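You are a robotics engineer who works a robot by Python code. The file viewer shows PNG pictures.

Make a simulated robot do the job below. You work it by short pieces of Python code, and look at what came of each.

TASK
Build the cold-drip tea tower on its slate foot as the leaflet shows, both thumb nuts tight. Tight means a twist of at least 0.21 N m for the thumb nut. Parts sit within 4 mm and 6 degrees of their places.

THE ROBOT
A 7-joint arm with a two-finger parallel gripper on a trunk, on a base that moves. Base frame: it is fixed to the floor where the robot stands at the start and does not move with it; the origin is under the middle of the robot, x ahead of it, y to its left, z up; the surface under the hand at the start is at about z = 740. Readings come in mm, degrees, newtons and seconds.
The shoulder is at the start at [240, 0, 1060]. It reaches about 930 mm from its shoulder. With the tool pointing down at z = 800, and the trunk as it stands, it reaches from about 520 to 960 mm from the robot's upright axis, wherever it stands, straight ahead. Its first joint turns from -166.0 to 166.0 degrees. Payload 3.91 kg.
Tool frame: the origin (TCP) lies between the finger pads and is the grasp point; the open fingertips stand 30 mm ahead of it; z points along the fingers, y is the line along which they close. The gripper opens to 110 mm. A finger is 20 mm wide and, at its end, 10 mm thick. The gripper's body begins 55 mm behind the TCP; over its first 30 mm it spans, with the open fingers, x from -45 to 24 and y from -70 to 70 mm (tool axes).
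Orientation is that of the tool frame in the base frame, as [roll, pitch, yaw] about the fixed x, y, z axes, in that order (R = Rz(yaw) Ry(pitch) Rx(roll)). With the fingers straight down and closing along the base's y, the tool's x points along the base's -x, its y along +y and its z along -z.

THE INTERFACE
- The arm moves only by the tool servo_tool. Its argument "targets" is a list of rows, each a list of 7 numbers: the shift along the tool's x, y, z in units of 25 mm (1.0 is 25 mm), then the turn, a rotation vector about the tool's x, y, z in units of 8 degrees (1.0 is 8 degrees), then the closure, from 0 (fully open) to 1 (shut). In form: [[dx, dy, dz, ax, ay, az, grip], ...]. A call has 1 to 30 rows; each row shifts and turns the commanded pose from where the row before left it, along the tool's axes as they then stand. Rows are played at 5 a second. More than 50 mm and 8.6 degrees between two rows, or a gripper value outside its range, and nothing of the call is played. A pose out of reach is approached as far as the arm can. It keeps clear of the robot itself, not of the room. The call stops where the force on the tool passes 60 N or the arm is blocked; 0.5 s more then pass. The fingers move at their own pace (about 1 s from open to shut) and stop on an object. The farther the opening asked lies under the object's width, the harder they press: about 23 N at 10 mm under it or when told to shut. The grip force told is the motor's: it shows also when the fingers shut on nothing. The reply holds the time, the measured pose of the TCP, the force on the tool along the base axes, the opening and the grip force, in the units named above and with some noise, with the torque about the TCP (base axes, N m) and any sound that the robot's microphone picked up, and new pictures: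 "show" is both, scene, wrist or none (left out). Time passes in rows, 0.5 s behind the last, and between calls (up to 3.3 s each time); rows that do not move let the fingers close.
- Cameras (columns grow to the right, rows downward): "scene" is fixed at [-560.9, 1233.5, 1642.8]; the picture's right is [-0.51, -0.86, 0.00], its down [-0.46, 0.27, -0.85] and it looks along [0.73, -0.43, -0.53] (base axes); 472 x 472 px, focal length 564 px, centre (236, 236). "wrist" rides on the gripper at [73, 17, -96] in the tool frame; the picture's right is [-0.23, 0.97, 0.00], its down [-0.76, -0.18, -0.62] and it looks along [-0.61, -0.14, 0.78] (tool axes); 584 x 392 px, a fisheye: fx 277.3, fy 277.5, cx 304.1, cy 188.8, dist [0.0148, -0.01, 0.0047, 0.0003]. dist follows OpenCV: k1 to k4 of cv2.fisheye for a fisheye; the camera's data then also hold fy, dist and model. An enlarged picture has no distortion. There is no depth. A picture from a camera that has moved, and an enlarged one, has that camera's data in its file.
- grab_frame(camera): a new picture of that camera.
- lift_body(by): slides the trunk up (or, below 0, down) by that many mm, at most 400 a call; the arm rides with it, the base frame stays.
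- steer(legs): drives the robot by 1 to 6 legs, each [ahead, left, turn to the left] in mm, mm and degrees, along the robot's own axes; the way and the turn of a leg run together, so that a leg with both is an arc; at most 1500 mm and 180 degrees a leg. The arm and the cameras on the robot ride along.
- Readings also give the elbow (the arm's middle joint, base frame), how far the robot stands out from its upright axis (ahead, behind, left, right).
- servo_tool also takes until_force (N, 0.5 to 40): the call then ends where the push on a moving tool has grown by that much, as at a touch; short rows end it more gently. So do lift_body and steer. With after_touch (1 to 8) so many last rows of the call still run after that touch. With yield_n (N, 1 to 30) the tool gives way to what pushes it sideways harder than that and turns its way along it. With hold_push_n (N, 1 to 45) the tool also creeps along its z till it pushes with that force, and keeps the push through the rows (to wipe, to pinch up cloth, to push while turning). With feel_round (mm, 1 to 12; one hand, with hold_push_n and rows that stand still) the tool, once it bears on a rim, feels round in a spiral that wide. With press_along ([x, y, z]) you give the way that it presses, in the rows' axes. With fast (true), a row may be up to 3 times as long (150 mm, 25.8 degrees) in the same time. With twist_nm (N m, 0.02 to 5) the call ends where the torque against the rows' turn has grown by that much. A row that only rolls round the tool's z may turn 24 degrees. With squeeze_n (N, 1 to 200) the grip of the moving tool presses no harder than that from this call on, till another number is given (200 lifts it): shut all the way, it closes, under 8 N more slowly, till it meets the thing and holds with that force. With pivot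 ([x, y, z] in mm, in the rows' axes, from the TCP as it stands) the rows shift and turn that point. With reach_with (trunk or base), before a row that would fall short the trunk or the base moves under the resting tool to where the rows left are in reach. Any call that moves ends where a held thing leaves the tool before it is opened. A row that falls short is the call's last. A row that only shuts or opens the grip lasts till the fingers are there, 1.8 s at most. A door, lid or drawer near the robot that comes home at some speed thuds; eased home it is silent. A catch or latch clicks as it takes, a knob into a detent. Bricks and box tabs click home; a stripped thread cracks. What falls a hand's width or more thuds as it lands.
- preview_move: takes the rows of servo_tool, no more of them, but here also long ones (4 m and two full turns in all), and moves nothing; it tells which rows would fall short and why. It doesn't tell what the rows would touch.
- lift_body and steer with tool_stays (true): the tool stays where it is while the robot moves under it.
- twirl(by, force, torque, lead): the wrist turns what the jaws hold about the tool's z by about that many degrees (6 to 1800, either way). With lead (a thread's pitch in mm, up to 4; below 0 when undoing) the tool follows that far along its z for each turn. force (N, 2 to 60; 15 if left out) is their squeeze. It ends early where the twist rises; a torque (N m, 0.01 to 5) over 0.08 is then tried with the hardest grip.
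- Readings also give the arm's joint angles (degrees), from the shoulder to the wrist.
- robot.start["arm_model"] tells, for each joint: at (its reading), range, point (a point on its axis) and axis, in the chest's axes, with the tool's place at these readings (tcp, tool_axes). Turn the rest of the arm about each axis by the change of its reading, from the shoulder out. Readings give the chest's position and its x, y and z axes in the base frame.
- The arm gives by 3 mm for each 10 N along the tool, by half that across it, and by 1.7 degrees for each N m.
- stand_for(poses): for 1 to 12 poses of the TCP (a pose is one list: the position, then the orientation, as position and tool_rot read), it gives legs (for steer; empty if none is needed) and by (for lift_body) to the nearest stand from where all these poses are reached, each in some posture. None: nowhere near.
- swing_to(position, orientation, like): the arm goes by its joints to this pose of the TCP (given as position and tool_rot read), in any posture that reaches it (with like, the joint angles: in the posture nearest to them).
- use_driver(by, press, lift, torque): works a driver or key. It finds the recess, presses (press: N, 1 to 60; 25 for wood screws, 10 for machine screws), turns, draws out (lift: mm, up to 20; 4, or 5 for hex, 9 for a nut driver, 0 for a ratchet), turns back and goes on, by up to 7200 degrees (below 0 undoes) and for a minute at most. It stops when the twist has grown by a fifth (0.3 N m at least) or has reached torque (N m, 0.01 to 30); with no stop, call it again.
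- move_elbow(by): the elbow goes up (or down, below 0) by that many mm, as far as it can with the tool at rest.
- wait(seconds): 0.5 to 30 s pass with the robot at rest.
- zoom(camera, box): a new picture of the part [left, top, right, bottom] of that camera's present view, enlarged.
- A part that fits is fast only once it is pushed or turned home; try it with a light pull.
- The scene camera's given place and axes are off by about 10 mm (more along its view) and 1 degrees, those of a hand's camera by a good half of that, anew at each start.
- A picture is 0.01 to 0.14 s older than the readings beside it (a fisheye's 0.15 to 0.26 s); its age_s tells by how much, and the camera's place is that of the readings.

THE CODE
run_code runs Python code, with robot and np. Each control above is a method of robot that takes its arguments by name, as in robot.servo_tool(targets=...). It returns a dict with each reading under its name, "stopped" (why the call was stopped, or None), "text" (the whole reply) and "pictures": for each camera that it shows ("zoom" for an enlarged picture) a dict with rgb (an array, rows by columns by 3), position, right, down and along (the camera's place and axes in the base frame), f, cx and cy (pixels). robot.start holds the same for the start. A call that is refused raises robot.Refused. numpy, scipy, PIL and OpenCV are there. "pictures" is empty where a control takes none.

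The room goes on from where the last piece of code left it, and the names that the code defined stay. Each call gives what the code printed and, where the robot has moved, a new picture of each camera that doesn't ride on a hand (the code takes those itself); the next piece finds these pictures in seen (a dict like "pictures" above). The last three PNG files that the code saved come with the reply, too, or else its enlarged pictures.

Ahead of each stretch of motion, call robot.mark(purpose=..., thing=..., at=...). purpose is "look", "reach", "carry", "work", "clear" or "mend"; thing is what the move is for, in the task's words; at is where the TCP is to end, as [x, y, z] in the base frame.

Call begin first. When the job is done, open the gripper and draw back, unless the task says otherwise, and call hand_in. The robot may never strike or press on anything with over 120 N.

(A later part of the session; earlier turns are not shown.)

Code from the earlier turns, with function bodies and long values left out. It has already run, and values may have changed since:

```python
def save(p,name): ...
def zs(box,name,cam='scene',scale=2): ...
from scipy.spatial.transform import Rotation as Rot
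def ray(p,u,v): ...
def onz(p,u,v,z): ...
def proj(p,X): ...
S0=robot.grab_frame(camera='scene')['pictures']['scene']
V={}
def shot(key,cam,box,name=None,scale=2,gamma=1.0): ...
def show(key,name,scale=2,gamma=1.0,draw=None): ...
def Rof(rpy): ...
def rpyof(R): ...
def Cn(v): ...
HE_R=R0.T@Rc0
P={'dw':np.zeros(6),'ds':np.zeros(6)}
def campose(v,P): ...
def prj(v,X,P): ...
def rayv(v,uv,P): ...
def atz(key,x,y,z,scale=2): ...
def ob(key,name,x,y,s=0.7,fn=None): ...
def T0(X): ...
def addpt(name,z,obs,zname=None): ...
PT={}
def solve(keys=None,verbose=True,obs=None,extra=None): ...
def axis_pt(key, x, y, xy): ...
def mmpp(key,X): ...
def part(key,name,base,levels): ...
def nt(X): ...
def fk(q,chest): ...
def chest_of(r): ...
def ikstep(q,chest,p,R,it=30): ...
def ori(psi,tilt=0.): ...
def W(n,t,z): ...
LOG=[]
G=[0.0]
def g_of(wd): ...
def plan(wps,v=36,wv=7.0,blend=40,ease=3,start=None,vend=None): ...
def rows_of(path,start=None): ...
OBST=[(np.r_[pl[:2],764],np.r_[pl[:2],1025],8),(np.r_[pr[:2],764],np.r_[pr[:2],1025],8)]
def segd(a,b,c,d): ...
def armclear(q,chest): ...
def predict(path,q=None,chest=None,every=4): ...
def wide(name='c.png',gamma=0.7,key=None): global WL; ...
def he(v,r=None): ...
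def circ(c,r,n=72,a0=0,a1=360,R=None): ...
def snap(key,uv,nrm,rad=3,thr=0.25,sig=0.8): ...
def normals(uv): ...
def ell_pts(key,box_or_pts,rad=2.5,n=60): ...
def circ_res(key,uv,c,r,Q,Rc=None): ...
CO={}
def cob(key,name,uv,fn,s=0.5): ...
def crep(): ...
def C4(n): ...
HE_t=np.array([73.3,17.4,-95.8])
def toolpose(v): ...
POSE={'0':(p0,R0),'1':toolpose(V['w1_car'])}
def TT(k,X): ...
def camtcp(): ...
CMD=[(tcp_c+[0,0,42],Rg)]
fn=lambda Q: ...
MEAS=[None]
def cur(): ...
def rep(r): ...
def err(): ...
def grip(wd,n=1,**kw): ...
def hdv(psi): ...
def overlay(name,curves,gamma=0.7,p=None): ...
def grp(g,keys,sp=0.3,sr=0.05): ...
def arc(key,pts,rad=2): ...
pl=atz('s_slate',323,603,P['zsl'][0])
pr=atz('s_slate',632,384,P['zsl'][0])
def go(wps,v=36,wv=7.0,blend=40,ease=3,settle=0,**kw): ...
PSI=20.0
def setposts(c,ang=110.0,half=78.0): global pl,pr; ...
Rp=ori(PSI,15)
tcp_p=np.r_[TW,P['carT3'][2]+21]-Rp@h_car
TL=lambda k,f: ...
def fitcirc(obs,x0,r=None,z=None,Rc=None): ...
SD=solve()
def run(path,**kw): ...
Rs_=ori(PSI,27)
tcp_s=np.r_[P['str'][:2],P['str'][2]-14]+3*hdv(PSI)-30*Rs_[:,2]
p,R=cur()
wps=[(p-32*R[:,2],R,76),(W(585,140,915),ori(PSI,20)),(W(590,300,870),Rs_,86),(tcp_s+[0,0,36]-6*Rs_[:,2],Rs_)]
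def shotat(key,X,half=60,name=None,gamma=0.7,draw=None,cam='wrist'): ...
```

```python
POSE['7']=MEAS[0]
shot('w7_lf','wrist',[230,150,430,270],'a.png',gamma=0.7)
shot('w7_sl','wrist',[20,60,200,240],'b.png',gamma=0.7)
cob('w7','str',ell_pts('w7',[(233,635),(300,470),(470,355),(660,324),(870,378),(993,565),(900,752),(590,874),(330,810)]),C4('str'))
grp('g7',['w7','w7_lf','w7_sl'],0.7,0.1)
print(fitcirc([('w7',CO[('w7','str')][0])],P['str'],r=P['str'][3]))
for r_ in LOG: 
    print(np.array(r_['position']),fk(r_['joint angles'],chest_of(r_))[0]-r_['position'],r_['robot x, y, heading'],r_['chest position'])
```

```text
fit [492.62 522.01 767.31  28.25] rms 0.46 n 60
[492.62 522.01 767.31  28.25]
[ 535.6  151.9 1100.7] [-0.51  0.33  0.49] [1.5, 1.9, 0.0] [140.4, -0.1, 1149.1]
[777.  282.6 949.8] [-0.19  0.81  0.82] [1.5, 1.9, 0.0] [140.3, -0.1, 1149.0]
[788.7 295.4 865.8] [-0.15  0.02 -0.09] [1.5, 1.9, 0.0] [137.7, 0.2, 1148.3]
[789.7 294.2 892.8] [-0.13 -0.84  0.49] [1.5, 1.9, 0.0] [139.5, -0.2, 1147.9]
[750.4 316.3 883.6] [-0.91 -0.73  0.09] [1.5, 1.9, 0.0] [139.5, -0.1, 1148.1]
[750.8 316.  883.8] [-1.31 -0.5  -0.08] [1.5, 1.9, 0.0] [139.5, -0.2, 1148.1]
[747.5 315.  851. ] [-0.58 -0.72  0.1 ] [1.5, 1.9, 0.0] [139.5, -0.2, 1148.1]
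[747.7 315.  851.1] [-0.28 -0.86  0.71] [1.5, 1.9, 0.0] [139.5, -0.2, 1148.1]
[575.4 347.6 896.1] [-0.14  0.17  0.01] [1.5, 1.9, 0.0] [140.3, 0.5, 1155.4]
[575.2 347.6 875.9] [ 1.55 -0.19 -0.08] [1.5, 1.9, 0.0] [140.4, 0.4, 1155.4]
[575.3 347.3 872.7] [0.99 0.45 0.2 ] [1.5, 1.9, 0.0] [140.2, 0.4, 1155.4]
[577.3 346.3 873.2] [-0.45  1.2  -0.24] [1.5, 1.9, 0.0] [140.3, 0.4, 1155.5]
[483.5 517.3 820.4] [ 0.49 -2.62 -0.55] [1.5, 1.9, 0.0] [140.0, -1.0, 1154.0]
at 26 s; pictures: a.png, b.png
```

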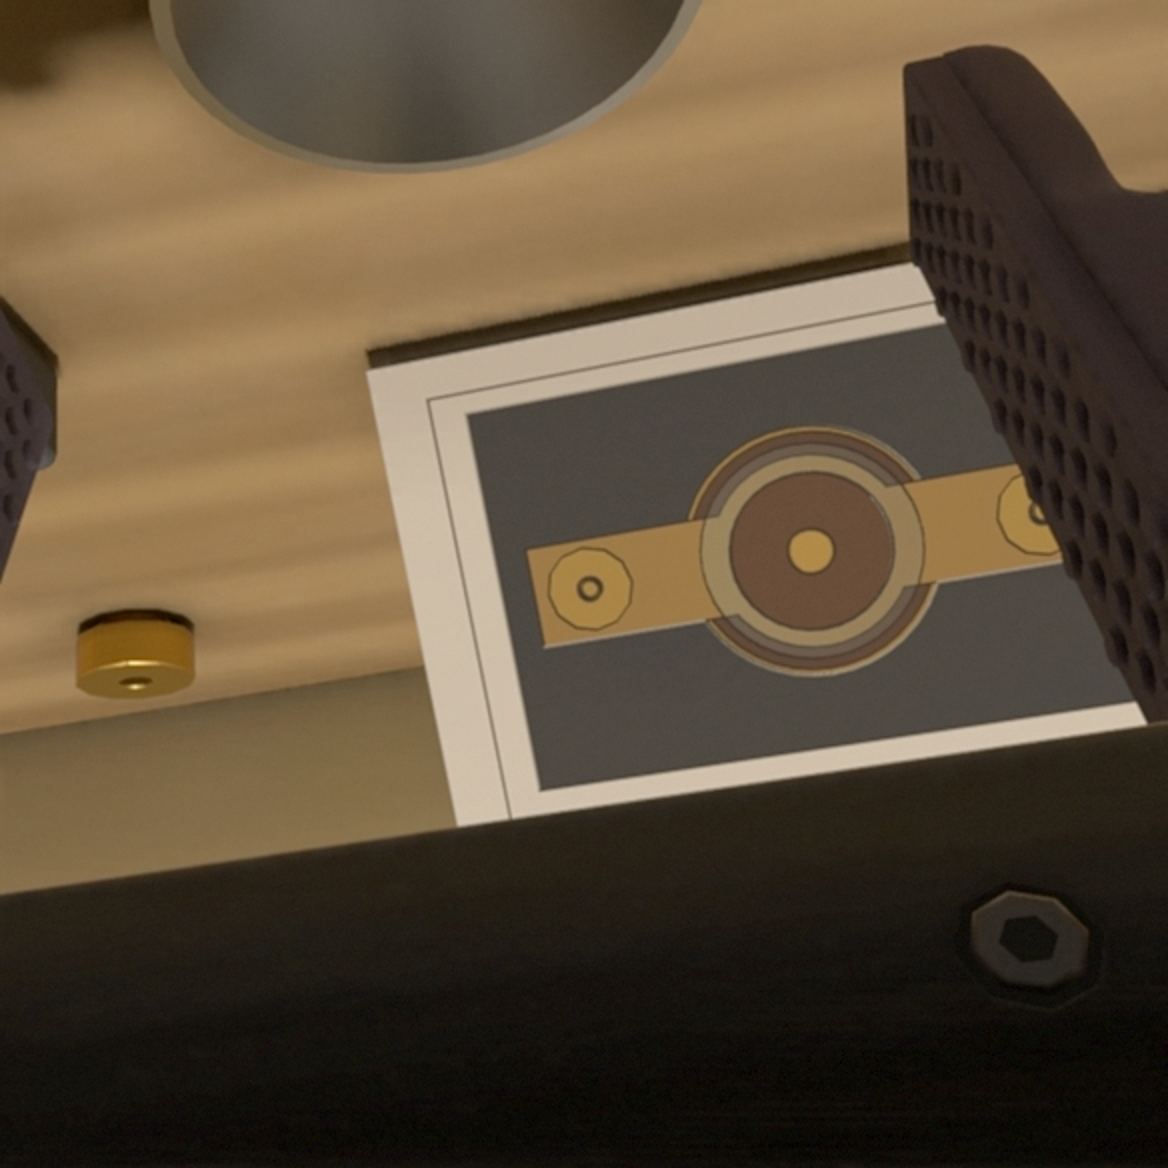

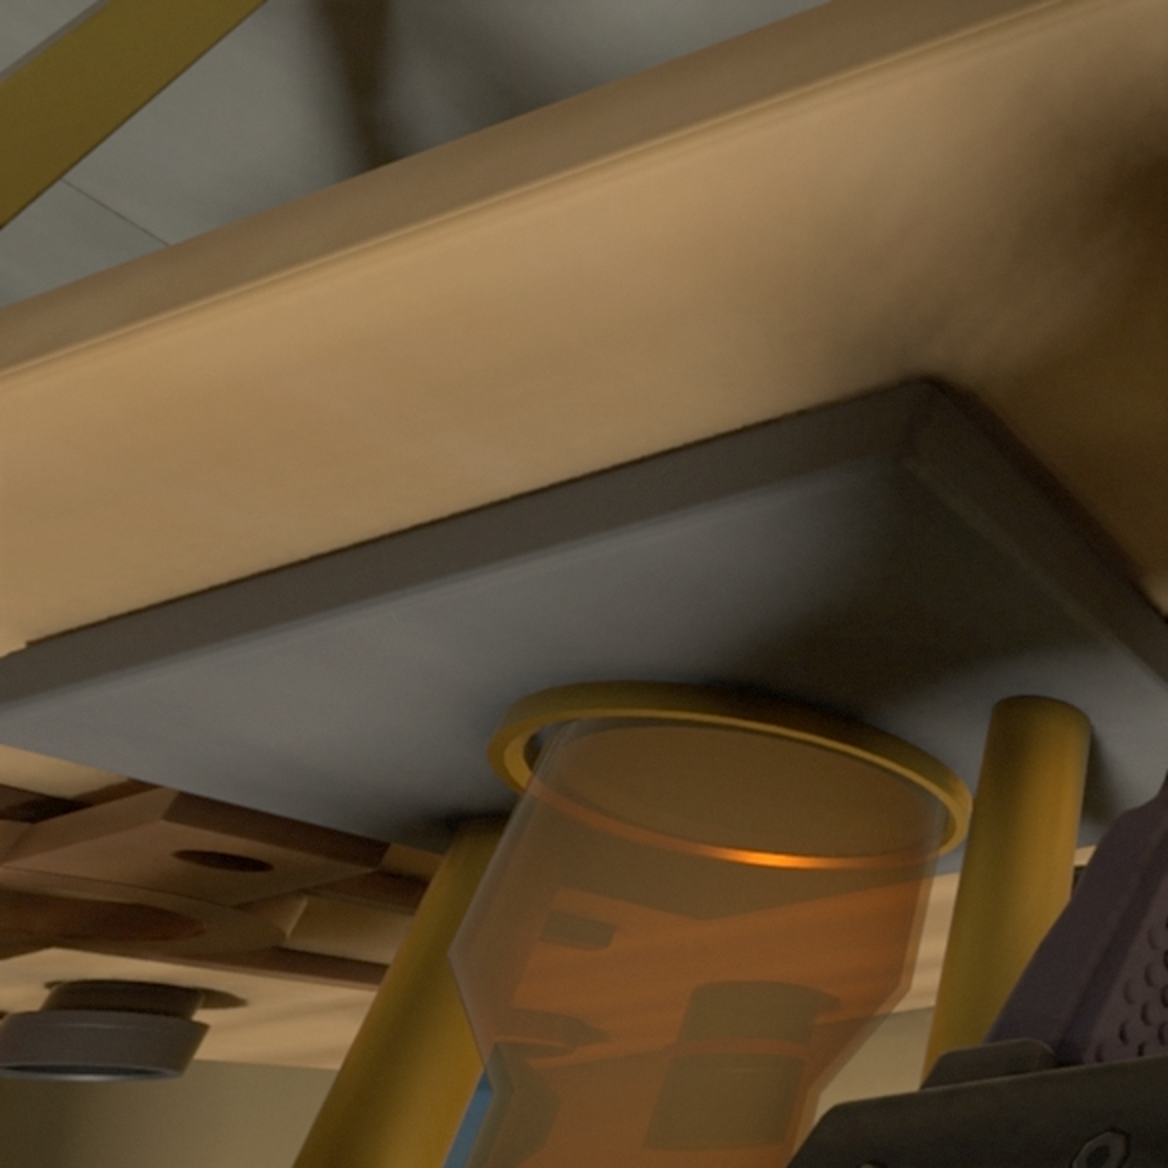

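```python
for n,xy in dict(lfa=(466,414),lfb=(539,791),lfe=(811,551),nut2=(135,683)).items(): ob('w7_lf',n,*xy,1.0,PT[n])
for n,xy in dict(dhL=(224,860),dcFL=(162,820)).items(): ob('w7_sl',n,*xy,1.0,PT[n])
for g in('g4','g5','g6','g7'): grp(g,[],0.8,0.12)
grp('g0',['w0_slate','w0_dark','w0_b'],0.8,0.12)
SD=solve()
for k in ['dw','ds','g0','g4','g5','g6','g7','zsl','ring','str']: print(k,P[k],SD[k])
def truetool(key):
    """tool pose as the fit sees it for that view"""
    v=V[key];c,R=campose(v,P);d=P['dw'];Rn=R@Rot.from_rotvec(np.radians(d[3:])).as_matrix().T;cn=c-Rn@d[:3];Rt=Rn@HE_R.T
    return cn-Rt@HE_t,Rt
def rel(key,pt,Rt=None):
    """commanded pose that brings the tool, as seen in view key, to pt,Rt"""
    pm,Rm=truetool(key);pc,Rc=cur()
    return pc+(pt-pm),(Rc if Rt is None else Rt@Rm.T@Rc)
tcp_s=np.r_[P['str'][:2],P['str'][2]-14]+3*hdv(PSI)-30*Rs_[:,2]
pc,Rc=rel('w7',tcp_s);print(tcp_s,pc)
r=go([(pc+[0,0,18],Rc,80)],v=12,ease=1)
r=go([(pc,Rc)],v=5,ease=0,until_force=4)
wide();overlay('c.png',[circ(P['str'][:3],P['str'][3],36)])
```

```text
rms 0.6009527106537604
 big s_hand r2 [0.41 2.  ]
 big w0_fing r4 [-1.48 -2.56]
dw [-1.88  0.23  3.12  0.22 -0.24  0.1 ] [0.23 0.51 0.54 0.08 0.1  0.07]
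ds [  5.25   4.39 -12.45  -0.23  -1.13  -0.03] [3.08 1.76 1.85 0.06 0.11 0.05]
g0 [ 0.32  0.67  0.19  0.01 -0.05  0.06] [0.56 0.61 0.53 0.08 0.09 0.07]
g4 [-0.01 -0.13  1.02 -0.04 -0.03  0.12] [0.42 0.38 0.4  0.08 0.08 0.07]
g5 [ 0.26  0.21  1.02 -0.1  -0.14  0.14] [0.41 0.36 0.42 0.08 0.09 0.08]
g6 [ 0.35  0.59 -0.03  0.03  0.05 -0.12] [0.44 0.4  0.39 0.07 0.1  0.07]
g7 [ 0.34 -0.91 -0.03 -0.13 -0.04 -0.17] [0.5  0.49 0.43 0.08 0.09 0.08]
zsl [761.66] [0.73]
ring [580.13 348.35 769.4   44.02] [0.41 0.4  0.69 0.08]
str [494.59 520.82 765.72  28.53] [0.53 0.51 0.7  0.08]
[484.61 517.19 778.45] [482.06 518.14 777.03]
t 26.8 stop None pos [482.6, 517.7, 795.1] rot [-180.0, 26.9, -160.2] F [0.1, 0.0, -0.5] T [0.01, 0.03, -0.01] w 81.0 gf 0.0
  q [-23.7, 78.5, -105.4, 94.5, -129.6, 82.6, -73.3] elbow [577. -26.] 1074.2 chest z 1153.9 clear 36 ["joints allow a turn about the tool's z of: [270.0, -110.0]"]
  tcp [482.75 517.87 793.78] nt [629.63 323.72] meas-cmd [ 0.69 -0.27 -1.25] [-0.05  0.12 -0.19]
t 28.0 stop None pos [483.4, 518.5, 776.6] rot [-180.0, 26.9, -160.2] F [-1.2, -0.6, -0.3] T [-0.01, -0.02, 0.08] w 81.0 gf 0.0
  q [-24.2, 77.3, -106.7, 92.9, -130.8, 81.1, -73.1] elbow [572. -21.] 1066.3 chest z 1153.9 clear 35 ["joints allow a turn about the tool's z of: [270.0, -110.0]"]
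  tcp [483.97 518.4  778.22] nt [630.95 323.81] meas-cmd [1.9  0.26 1.19] [ 0.04  0.11 -0.21]
at 28 s; pictures: scene, c.png
```

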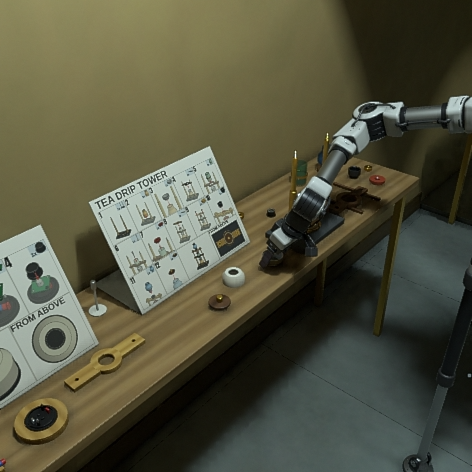

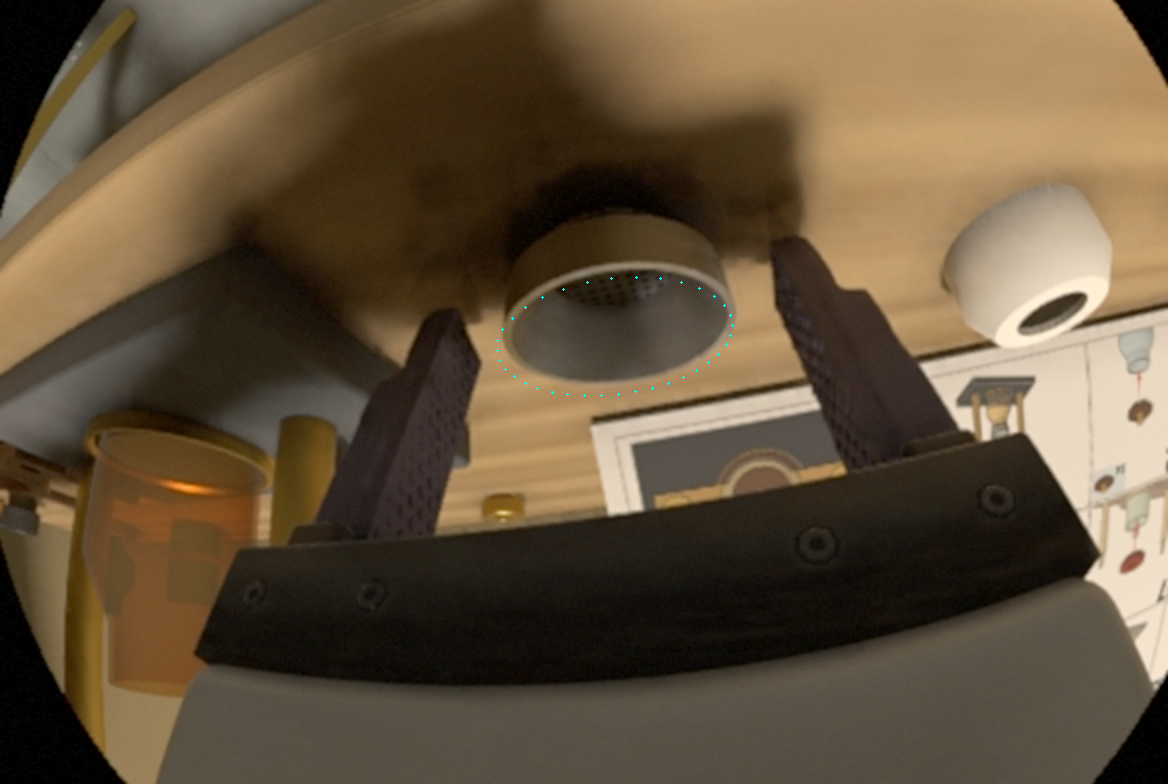

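```python
r=grip(35,2)
wide(None)
shotat('w8',P['str'][:3],80)
def autocirc(key,c,r,rad=6,a0=0,a1=360,R=None):
    uv=prj(V[key],circ(c,r,72,a0,a1,R),P); return snap(key,uv,normals(uv),rad)
show('w8','a.png',gamma=0.7,draw=[(prj(V['w8'],circ(P['str'][:3],P['str'][3]),P)-.5,'cyan')])
POSE['8']=MEAS[0]
h_str=(P['str'][:3]-truetool('w7')[0]-(MEAS[0][0]-POSE['7'][0]))@MEAS[0][1];print(h_str)
if 50<r['gripper_width']<60:
    TW=P['ring'][:2].copy();setposts(TW)
    tcp_p=np.r_[TW,861.2+15.5]-Rs_@h_str
    robot.mark(purpose='carry',thing='strainer',at=[float(x) for x in tcp_p])
    p,R=cur()
    wps=[(p+[0,0,45]-10*hdv(PSI),R),(W(580,275,890),R),(W(580,150,925),R),(tcp_p+[0,0,26],R)]
    pth=plan(wps,v=30,blend=30);predict(pth,every=0)
    gap=min(min(np.linalg.norm((p+R@h_str)[:2]-x) for x in(pl,pr)) for p,R,g in pth)-39;print('gap',gap)
    if gap>15:
        r=go(wps,v=30,blend=30,settle=2)
        wide()
        shotat('w9',np.r_[TW,878],85,'b.png')
```

```text
t 29.2 stop None pos [483.3, 518.5, 776.5] rot [-180.0, 26.9, -160.2] F [-0.9, 0.2, -0.3] T [0.01, 0.03, -0.04] w 56.8 gf 23.4
  q [-24.2, 77.3, -106.7, 92.9, -130.8, 81.1, -73.1] elbow [572. -21.] 1066.3 chest z 1153.9 clear 35 ['mean force: [0.14, -0.13, 0.2]', "joints allow a turn about the tool's z of: [270.0, -110.0]"]
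  tcp [483.85 518.33 778.1 ] nt [630.82 323.79] meas-cmd [1.78 0.2  1.07] [ 0.04  0.13 -0.19]
[-4.21  0.1  15.99]
min clear 37
gap 33.970877493837676
t 32.7 stop None pos [571.3, 344.5, 915.7] rot [-180.0, 26.9, -160.2] F [-0.3, -0.4, -0.4] T [0.0, 0.0, -0.02] w 56.8 gf 23.2
  q [9.7, 89.1, -99.1, 123.9, -122.7, 85.9, -82.6] elbow [ 555. -226.] 1145.2 chest z 1157.3 clear 49 ['mean force: [0.21, 0.18, -0.28]', "joints allow a turn about the tool's z of: [280.0, -100.0]"]
  tcp [571.2  343.49 915.77] nt [653.78 129.7 ] meas-cmd [ 1.38 -1.    0.74] [ 0.05  0.19 -0.22]
at 33 s; pictures: scene, a.png, c.png, b.png
```

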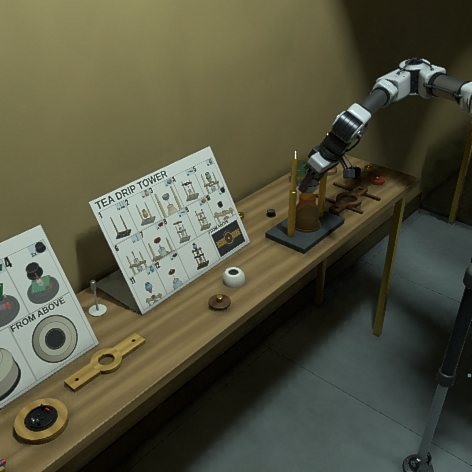

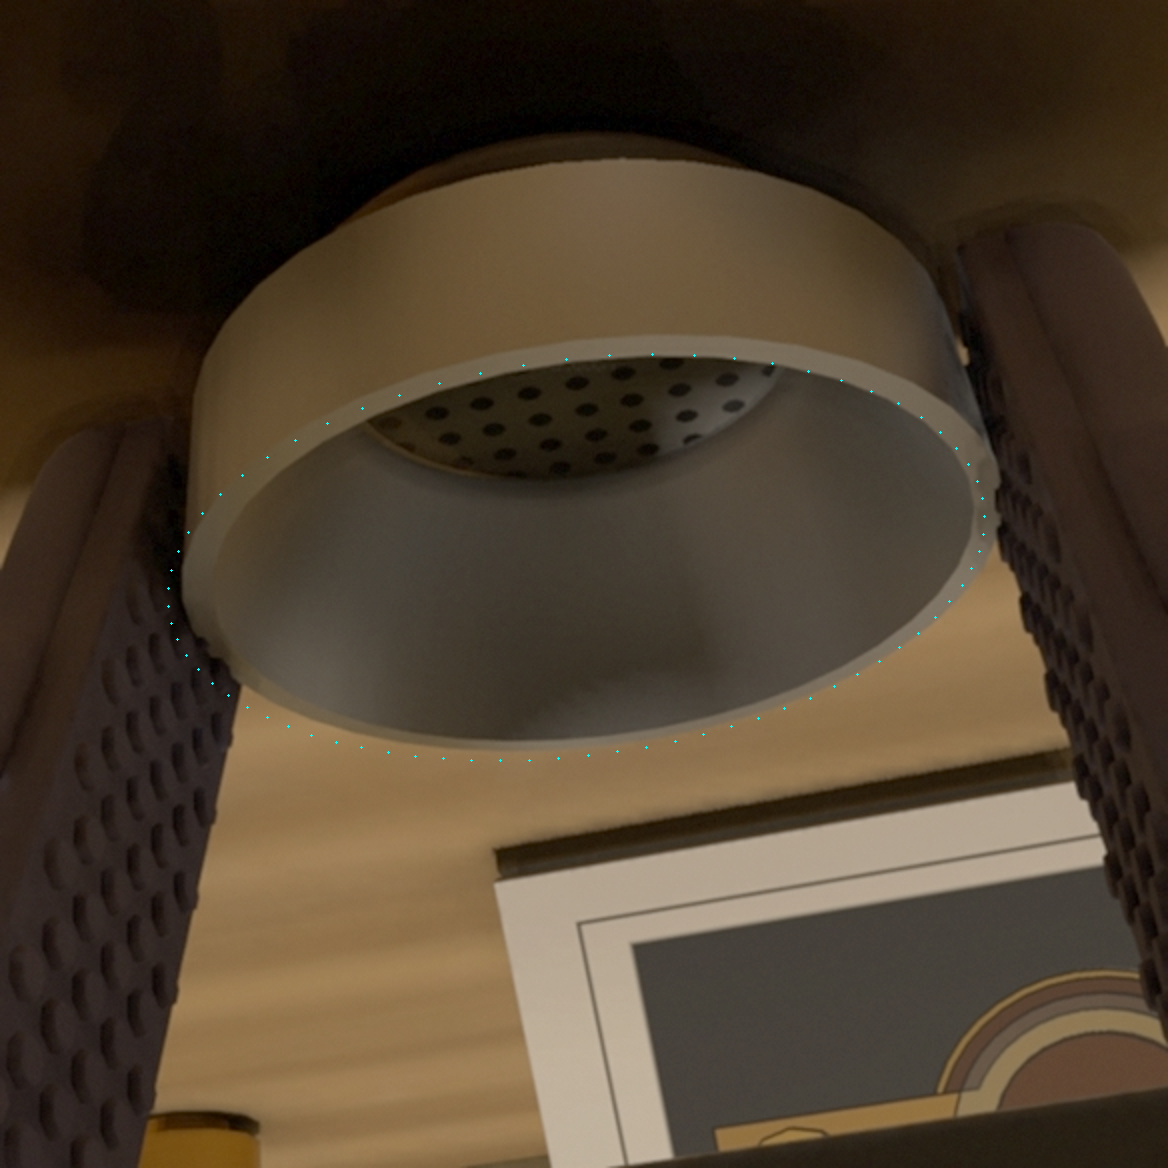

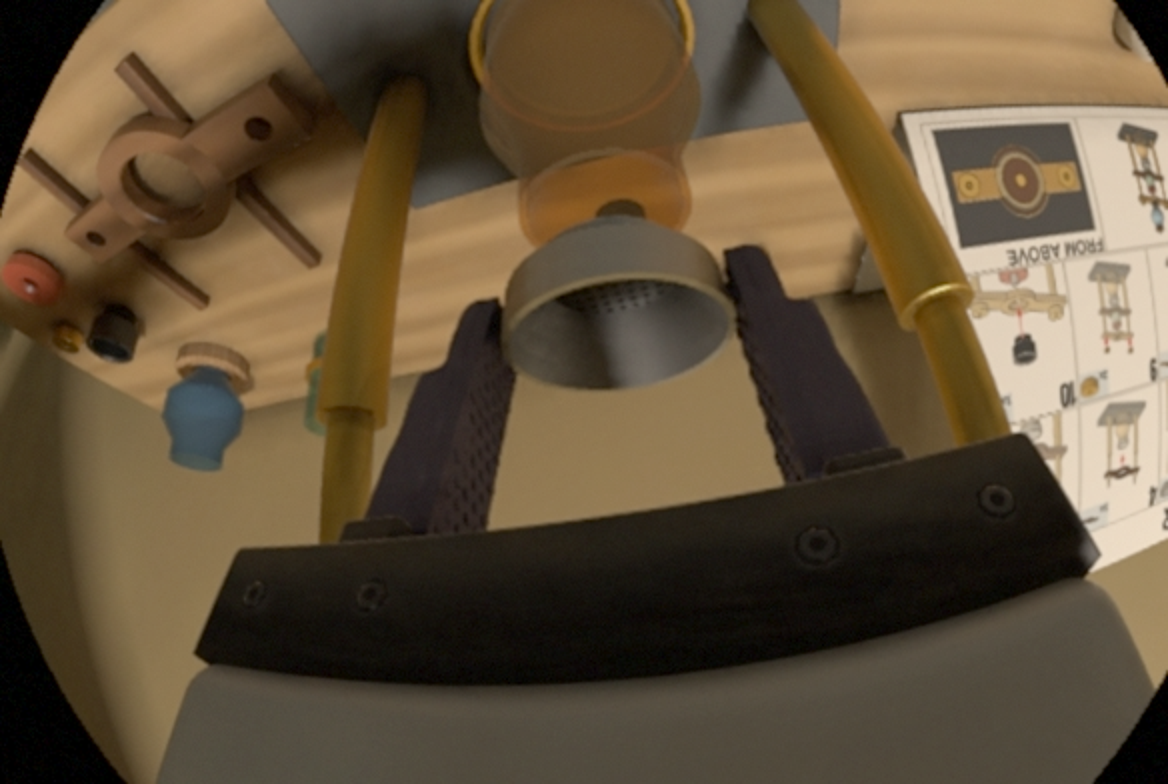

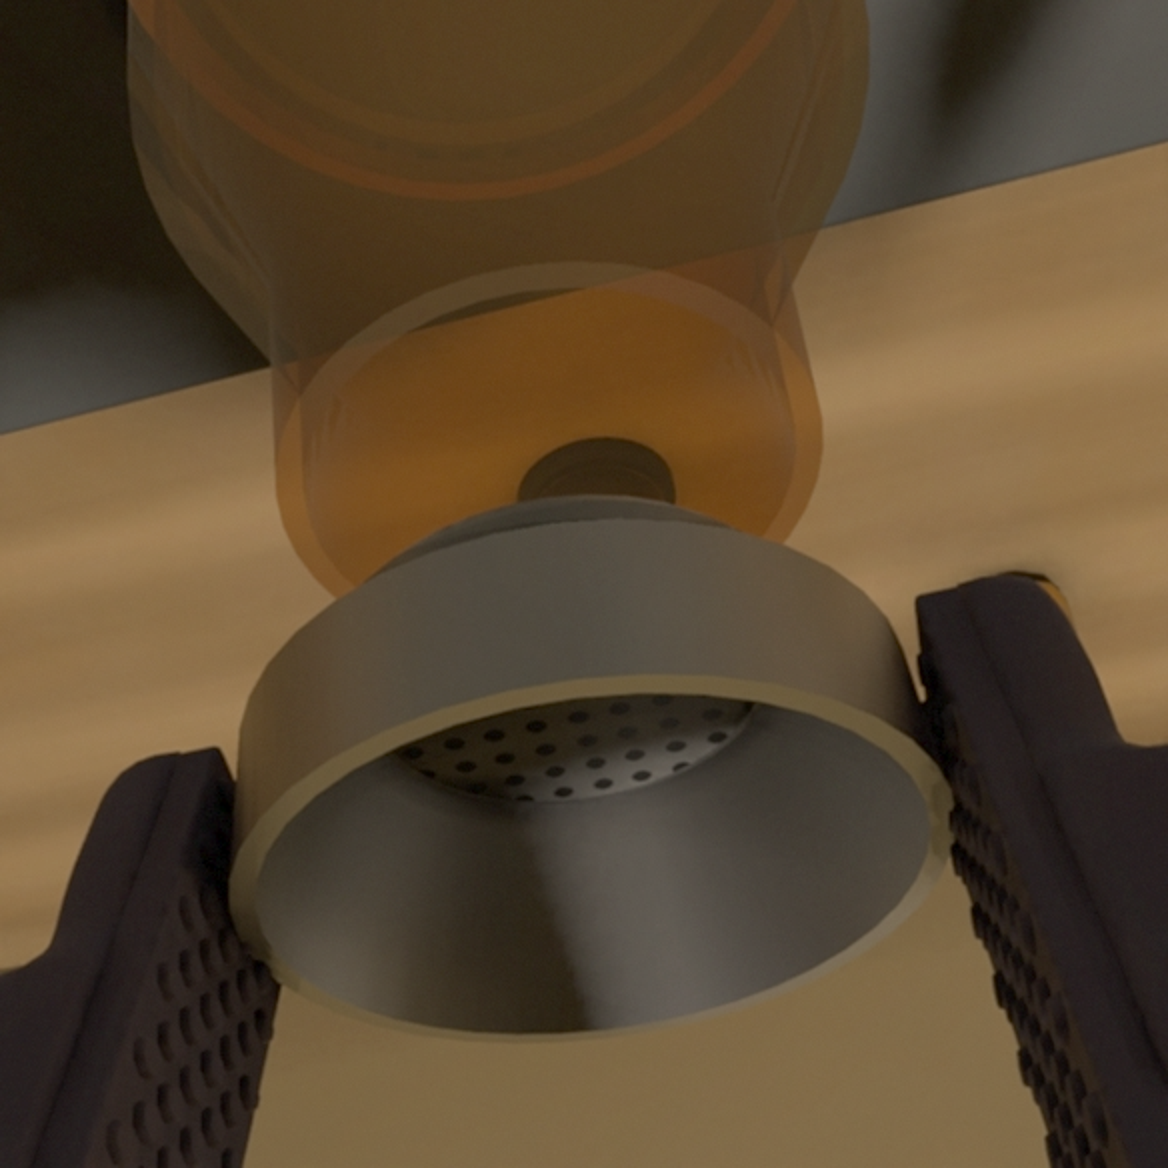

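```python
a=fitcirc([('w9',arc('w9',[(335,595),(283,515),(278,440),(320,360),(420,290),(570,261),(700,283),(790,350),(823,440),(790,535)]))],[*TW,861,25],r=25)
b=fitcirc([('w9',ell_pts('w9',[(229,895),(290,790),(450,708),(640,675),(850,706),(951,810),(870,945),(560,1043),(320,1003)]))],[*TW,902,28.5],r=P['str'][3])
print(a-b,nt(a-b))
shotat('s9',np.r_[TW,875],40,'a.png',0.6,draw=[circ(a[:3],25,36),circ(b[:3],28.5,36)],cam='scene')
```

```text
fit [582.74 348.26 859.04  25.  ] rms 0.66 n 22
   fit [580.65 346.93 902.96  28.53] rms 0.32 n 59
[  2.1    1.33 -43.92  -3.53] [2.43 0.54]
at 33 s; pictures: a.png
```

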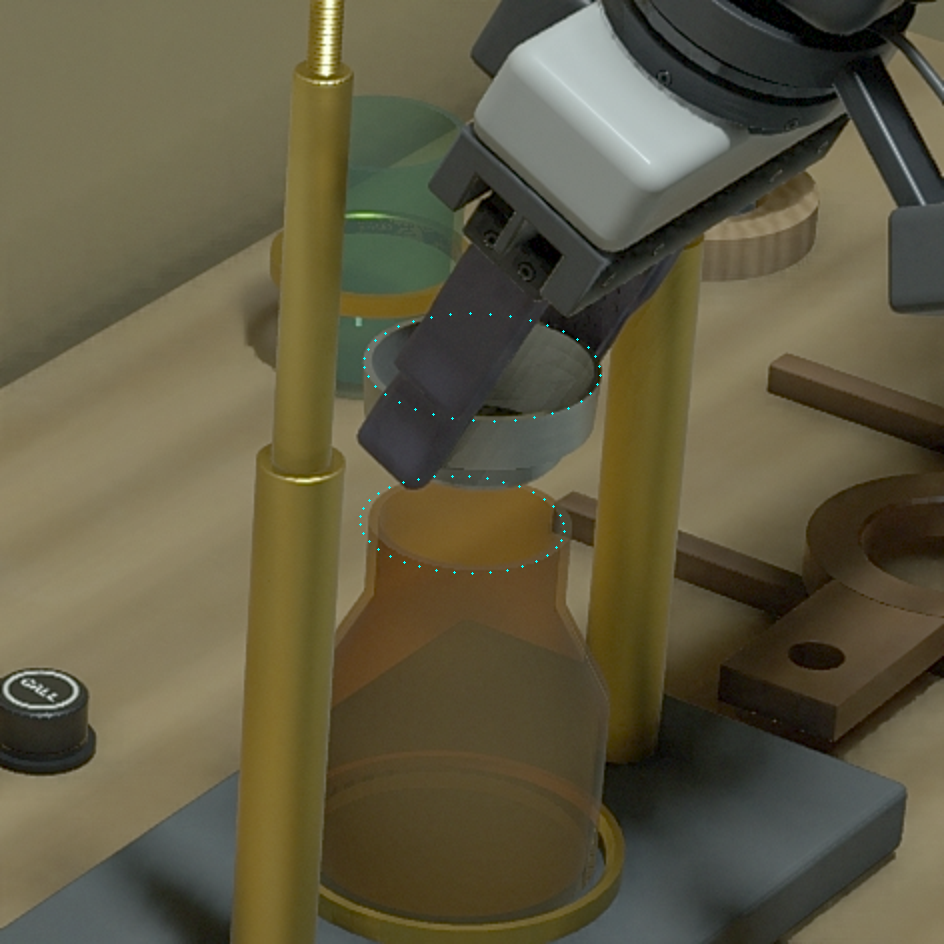

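```python
a=fitcirc([('w9',arc('w9',[(335,595),(283,515),(278,440),(320,360),(420,290),(570,261),(700,283),(790,350),(823,440),(790,535)]))],[*TW,861,25],z=861.2)
d=(a-b)[:2];print(d)
p,R=cur()
r=go([(p+[*d,-13],R)],v=8,ease=1)
r=go([(cur()[0]+[0,0,-20],R)],v=2.5,ease=0,until_force=3)
print('travel',MEAS[0][0][2]-915.8)
shotat('s10',np.r_[TW,875],40,'a.png',0.6,cam='scene')
```

```text
fit [580.41 347.73 861.2   24.5 ] rms 0.66 n 22
[-0.23  0.8 ]
t 33.7 stop None pos [570.0, 344.4, 904.0] rot [-180.0, 26.9, -160.2] F [-0.5, 0.7, -1.1] T [0.01, 0.0, -0.01] w 56.8 gf 22.7
  q [9.4, 88.3, -100.7, 123.5, -124.3, 85.2, -81.9] elbow [ 557. -229.] 1141.1 chest z 1157.4 clear 49 ["joints allow a turn about the tool's z of: [290.0, -110.0]"]
  tcp [570.85 345.25 904.25] nt [654.05 131.47] meas-cmd [ 1.27 -0.05  2.21] [ 0.06  0.21 -0.14]
t 36.0 stop stopped in row 8: the force on the tool changed by as much as was asked; the commanded pose now lies on the row's line, as far along as the tool got pos [570.8, 345.7, 886.5] rot [-180.0, 26.9, -160.2] F [-0.3, -0.4, 1.2] T [0.05, 0.0, 0.04] w 56.8 gf 22.6
  q [9.1, 87.4, -102.7, 122.7, -126.1, 84.0, -81.4] elbow [ 558. -225.] 1134.0 chest z 1157.3 clear 49 ["joints allow a turn about the tool's z of: [290.0, -110.0]", "stopped in row 8: the force on the tool changed by as much as was asked; the commanded pose now lies on the row's line, as far along as the tool got"]
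  tcp [570.57 344.94 889.21] nt [653.68 131.27] meas-cmd [ 0.99 -0.36  0.  ] [ 0.03  0.12 -0.24]
travel -26.5905591683628
at 36 s; pictures: scene, a.png
```

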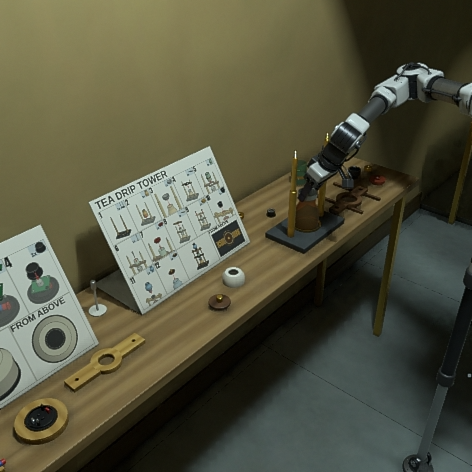

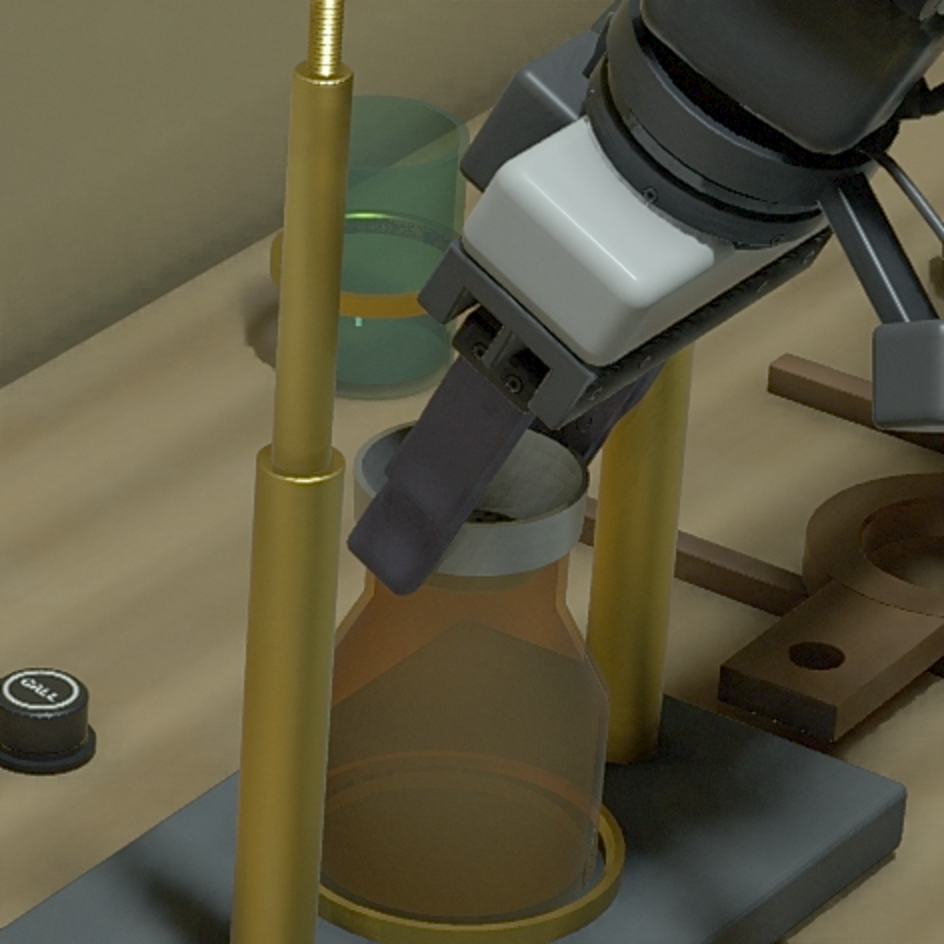

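```python
def boxpts(x,y,z,st=9):
    g=[np.linspace(a,b,max(2,int(abs(b-a)/st)+1)) for a,b in(x,y,z)];X=np.array(np.meshgrid(*g)).reshape(3,-1).T
    m=np.zeros(len(X),bool)
    for j,(a,b) in enumerate((x,y,z)): m|=np.isclose(X[:,j],a)|np.isclose(X[:,j],b)
    return X[m]
BODY=np.r_[boxpts((-24,24),(-56,56),(-110,-55)),boxpts((-45,-24),(-40,40),(-125,-72)),boxpts((62,100),(0,38),(-125,-86)),boxpts((35,65),(0,22),(-135,-110)),
           np.concatenate([circ([0,0,z],44,24) for z in(-110,-130,-150,-170)])]
def handpts(w):
    f=np.r_[boxpts((-10,10),(w/2,w/2+10),(10,30)),boxpts((-11,11),(w/2,w/2+17),(-62,10))];return np.r_[BODY,f,f*[1,-1,1]]
def handclear(p,R,w,extra=None,obst=None):
    X=handpts(w); X=X if extra is None else np.r_[X,extra]; X=p+X@R.T;m=1e9
    for c,d,ro in (obst or OBST):
        u=d-c;t=np.clip((X-c)@u/(u@u),0,1);m=min(m,np.linalg.norm(X-c-t[:,None]*u,axis=1).min()-ro)
    return m
def check(path,extra=None,q=None,chest=None,every=0,obst=None):
    c=[handclear(p,R,110*(1-g),extra,obst) for p,R,g in path];print('rows',len(path),'hand clear',np.round(c).astype(int))
    return predict(path,q,chest,every)
dL,dR=PT['dhL'](P),PT['dhR'](P);dC=(dL+dR)/2;dang=np.degrees(np.arctan2(*(dL-dR)[1::-1]));print(dC,nt(dC),dang,np.linalg.norm(dL-dR),P['zst'])
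Rd=ori(dang+40-180,0);tcp_d=dC+[0,0,20]
p,R=cur();G0=G[0];G[0]=g_of(78)
wps=[(p-34*R[:,2],R,78),(W(585,115,935),ori(15,25)),(W(585,-15,915),ori(-8,14),90),(tcp_d+[0,0,50],Rd,106)]
q=check(plan(wps,v=32,blend=30),every=4);G[0]=G0
```

```text
[645.66 129.28 762.34] [651.28 -97.07] 111.6518896602665 155.14996851813558 [749.85]
rows 15 hand clear [13 14 22 37 52 58 46 34 30 36 41 54 68 65 64]
0 nt [651. 132.] 894 q [   9.   88. -102.  124. -126.   85.  -81.] elbow [ 557. -225.] 1136 clear 51 err 0.000
4 nt [588. 100.] 932 q [  13.   89.  -97.  135. -118.   94.  -70.] elbow [ 547. -248.] 1149 clear 88 err 0.000
8 nt [589. -12.] 911 q [  33.   86.  -97.  136. -111.   93.  -68.] elbow [ 473. -344.] 1130 clear 61 err 0.000
12 nt [641. -85.] 845 q [  41.   80. -101.  120. -107.   86.  -75.] elbow [ 427. -374.] 1086 clear 71 err 0.000
14 nt [651. -97.] 832 q [  42.   78. -101.  116. -105.   85.  -76.] elbow [ 423. -374.] 1078 clear 80 err 0.000
min clear 51
at 36 s; pictures: none, as the robot has not moved
```

```python
robot.mark(purpose='clear',thing='strainer',at=[float(x) for x in wps[0][0]])
r=grip(78,1)
robot.mark(purpose='reach',thing='dark shelf',at=[float(x) for x in tcp_d])
r=go(wps,v=32,blend=30,settle=2)
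wide();overlay('c.png',[circ(dC,41,36),circ(dL,8,12),circ(dR,8,12)])
shotat('w11',dC,150,'a.png',draw=[circ(dC,41),circ(dL,8,12),circ(dR,8,12)])
shotat('s11',np.r_[TW,900],45,'b.png',0.6,cam='scene')
POSE['11']=MEAS[0]
```

```text
t 37.1 stop None pos [570.8, 345.7, 886.5] rot [-180.0, 26.9, -160.2] F [0.2, 0.3, -0.5] T [0.0, 0.01, -0.01] w 77.6 gf 0.0
  q [9.1, 87.4, -102.7, 122.7, -126.2, 84.0, -81.4] elbow [ 558. -225.] 1134.0 chest z 1157.4 clear 48 ['mean force: [0.12, -0.1, -0.15]', "joints allow a turn about the tool's z of: [290.0, -110.0]"]
  tcp [570.58 344.94 889.22] nt [653.69 131.27] meas-cmd [ 1.   -0.36  0.01] [ 0.03  0.11 -0.24]
t 40.6 stop None pos [645.8, 130.1, 829.7] rot [179.7, -0.1, 151.2] F [-0.2, -0.8, 0.8] T [-0.01, 0.0, 0.02] w 108.7 gf 0.1
  q [41.8, 78.5, -101.9, 115.6, -105.5, 84.2, -75.7] elbow [ 423. -372.] 1076.8 chest z 1156.9 clear 79 ['mean force: [0.03, -0.16, 0.16]', "joints allow a turn about the tool's z of: [260.0, -100.0]"]
  tcp [646.65 129.3  829.36] nt [652.22 -97.39] meas-cmd [ 0.99  0.02 -2.98] [ 0.21  0.06 -0.34]
at 41 s; pictures: scene, c.png, a.png, b.png
```

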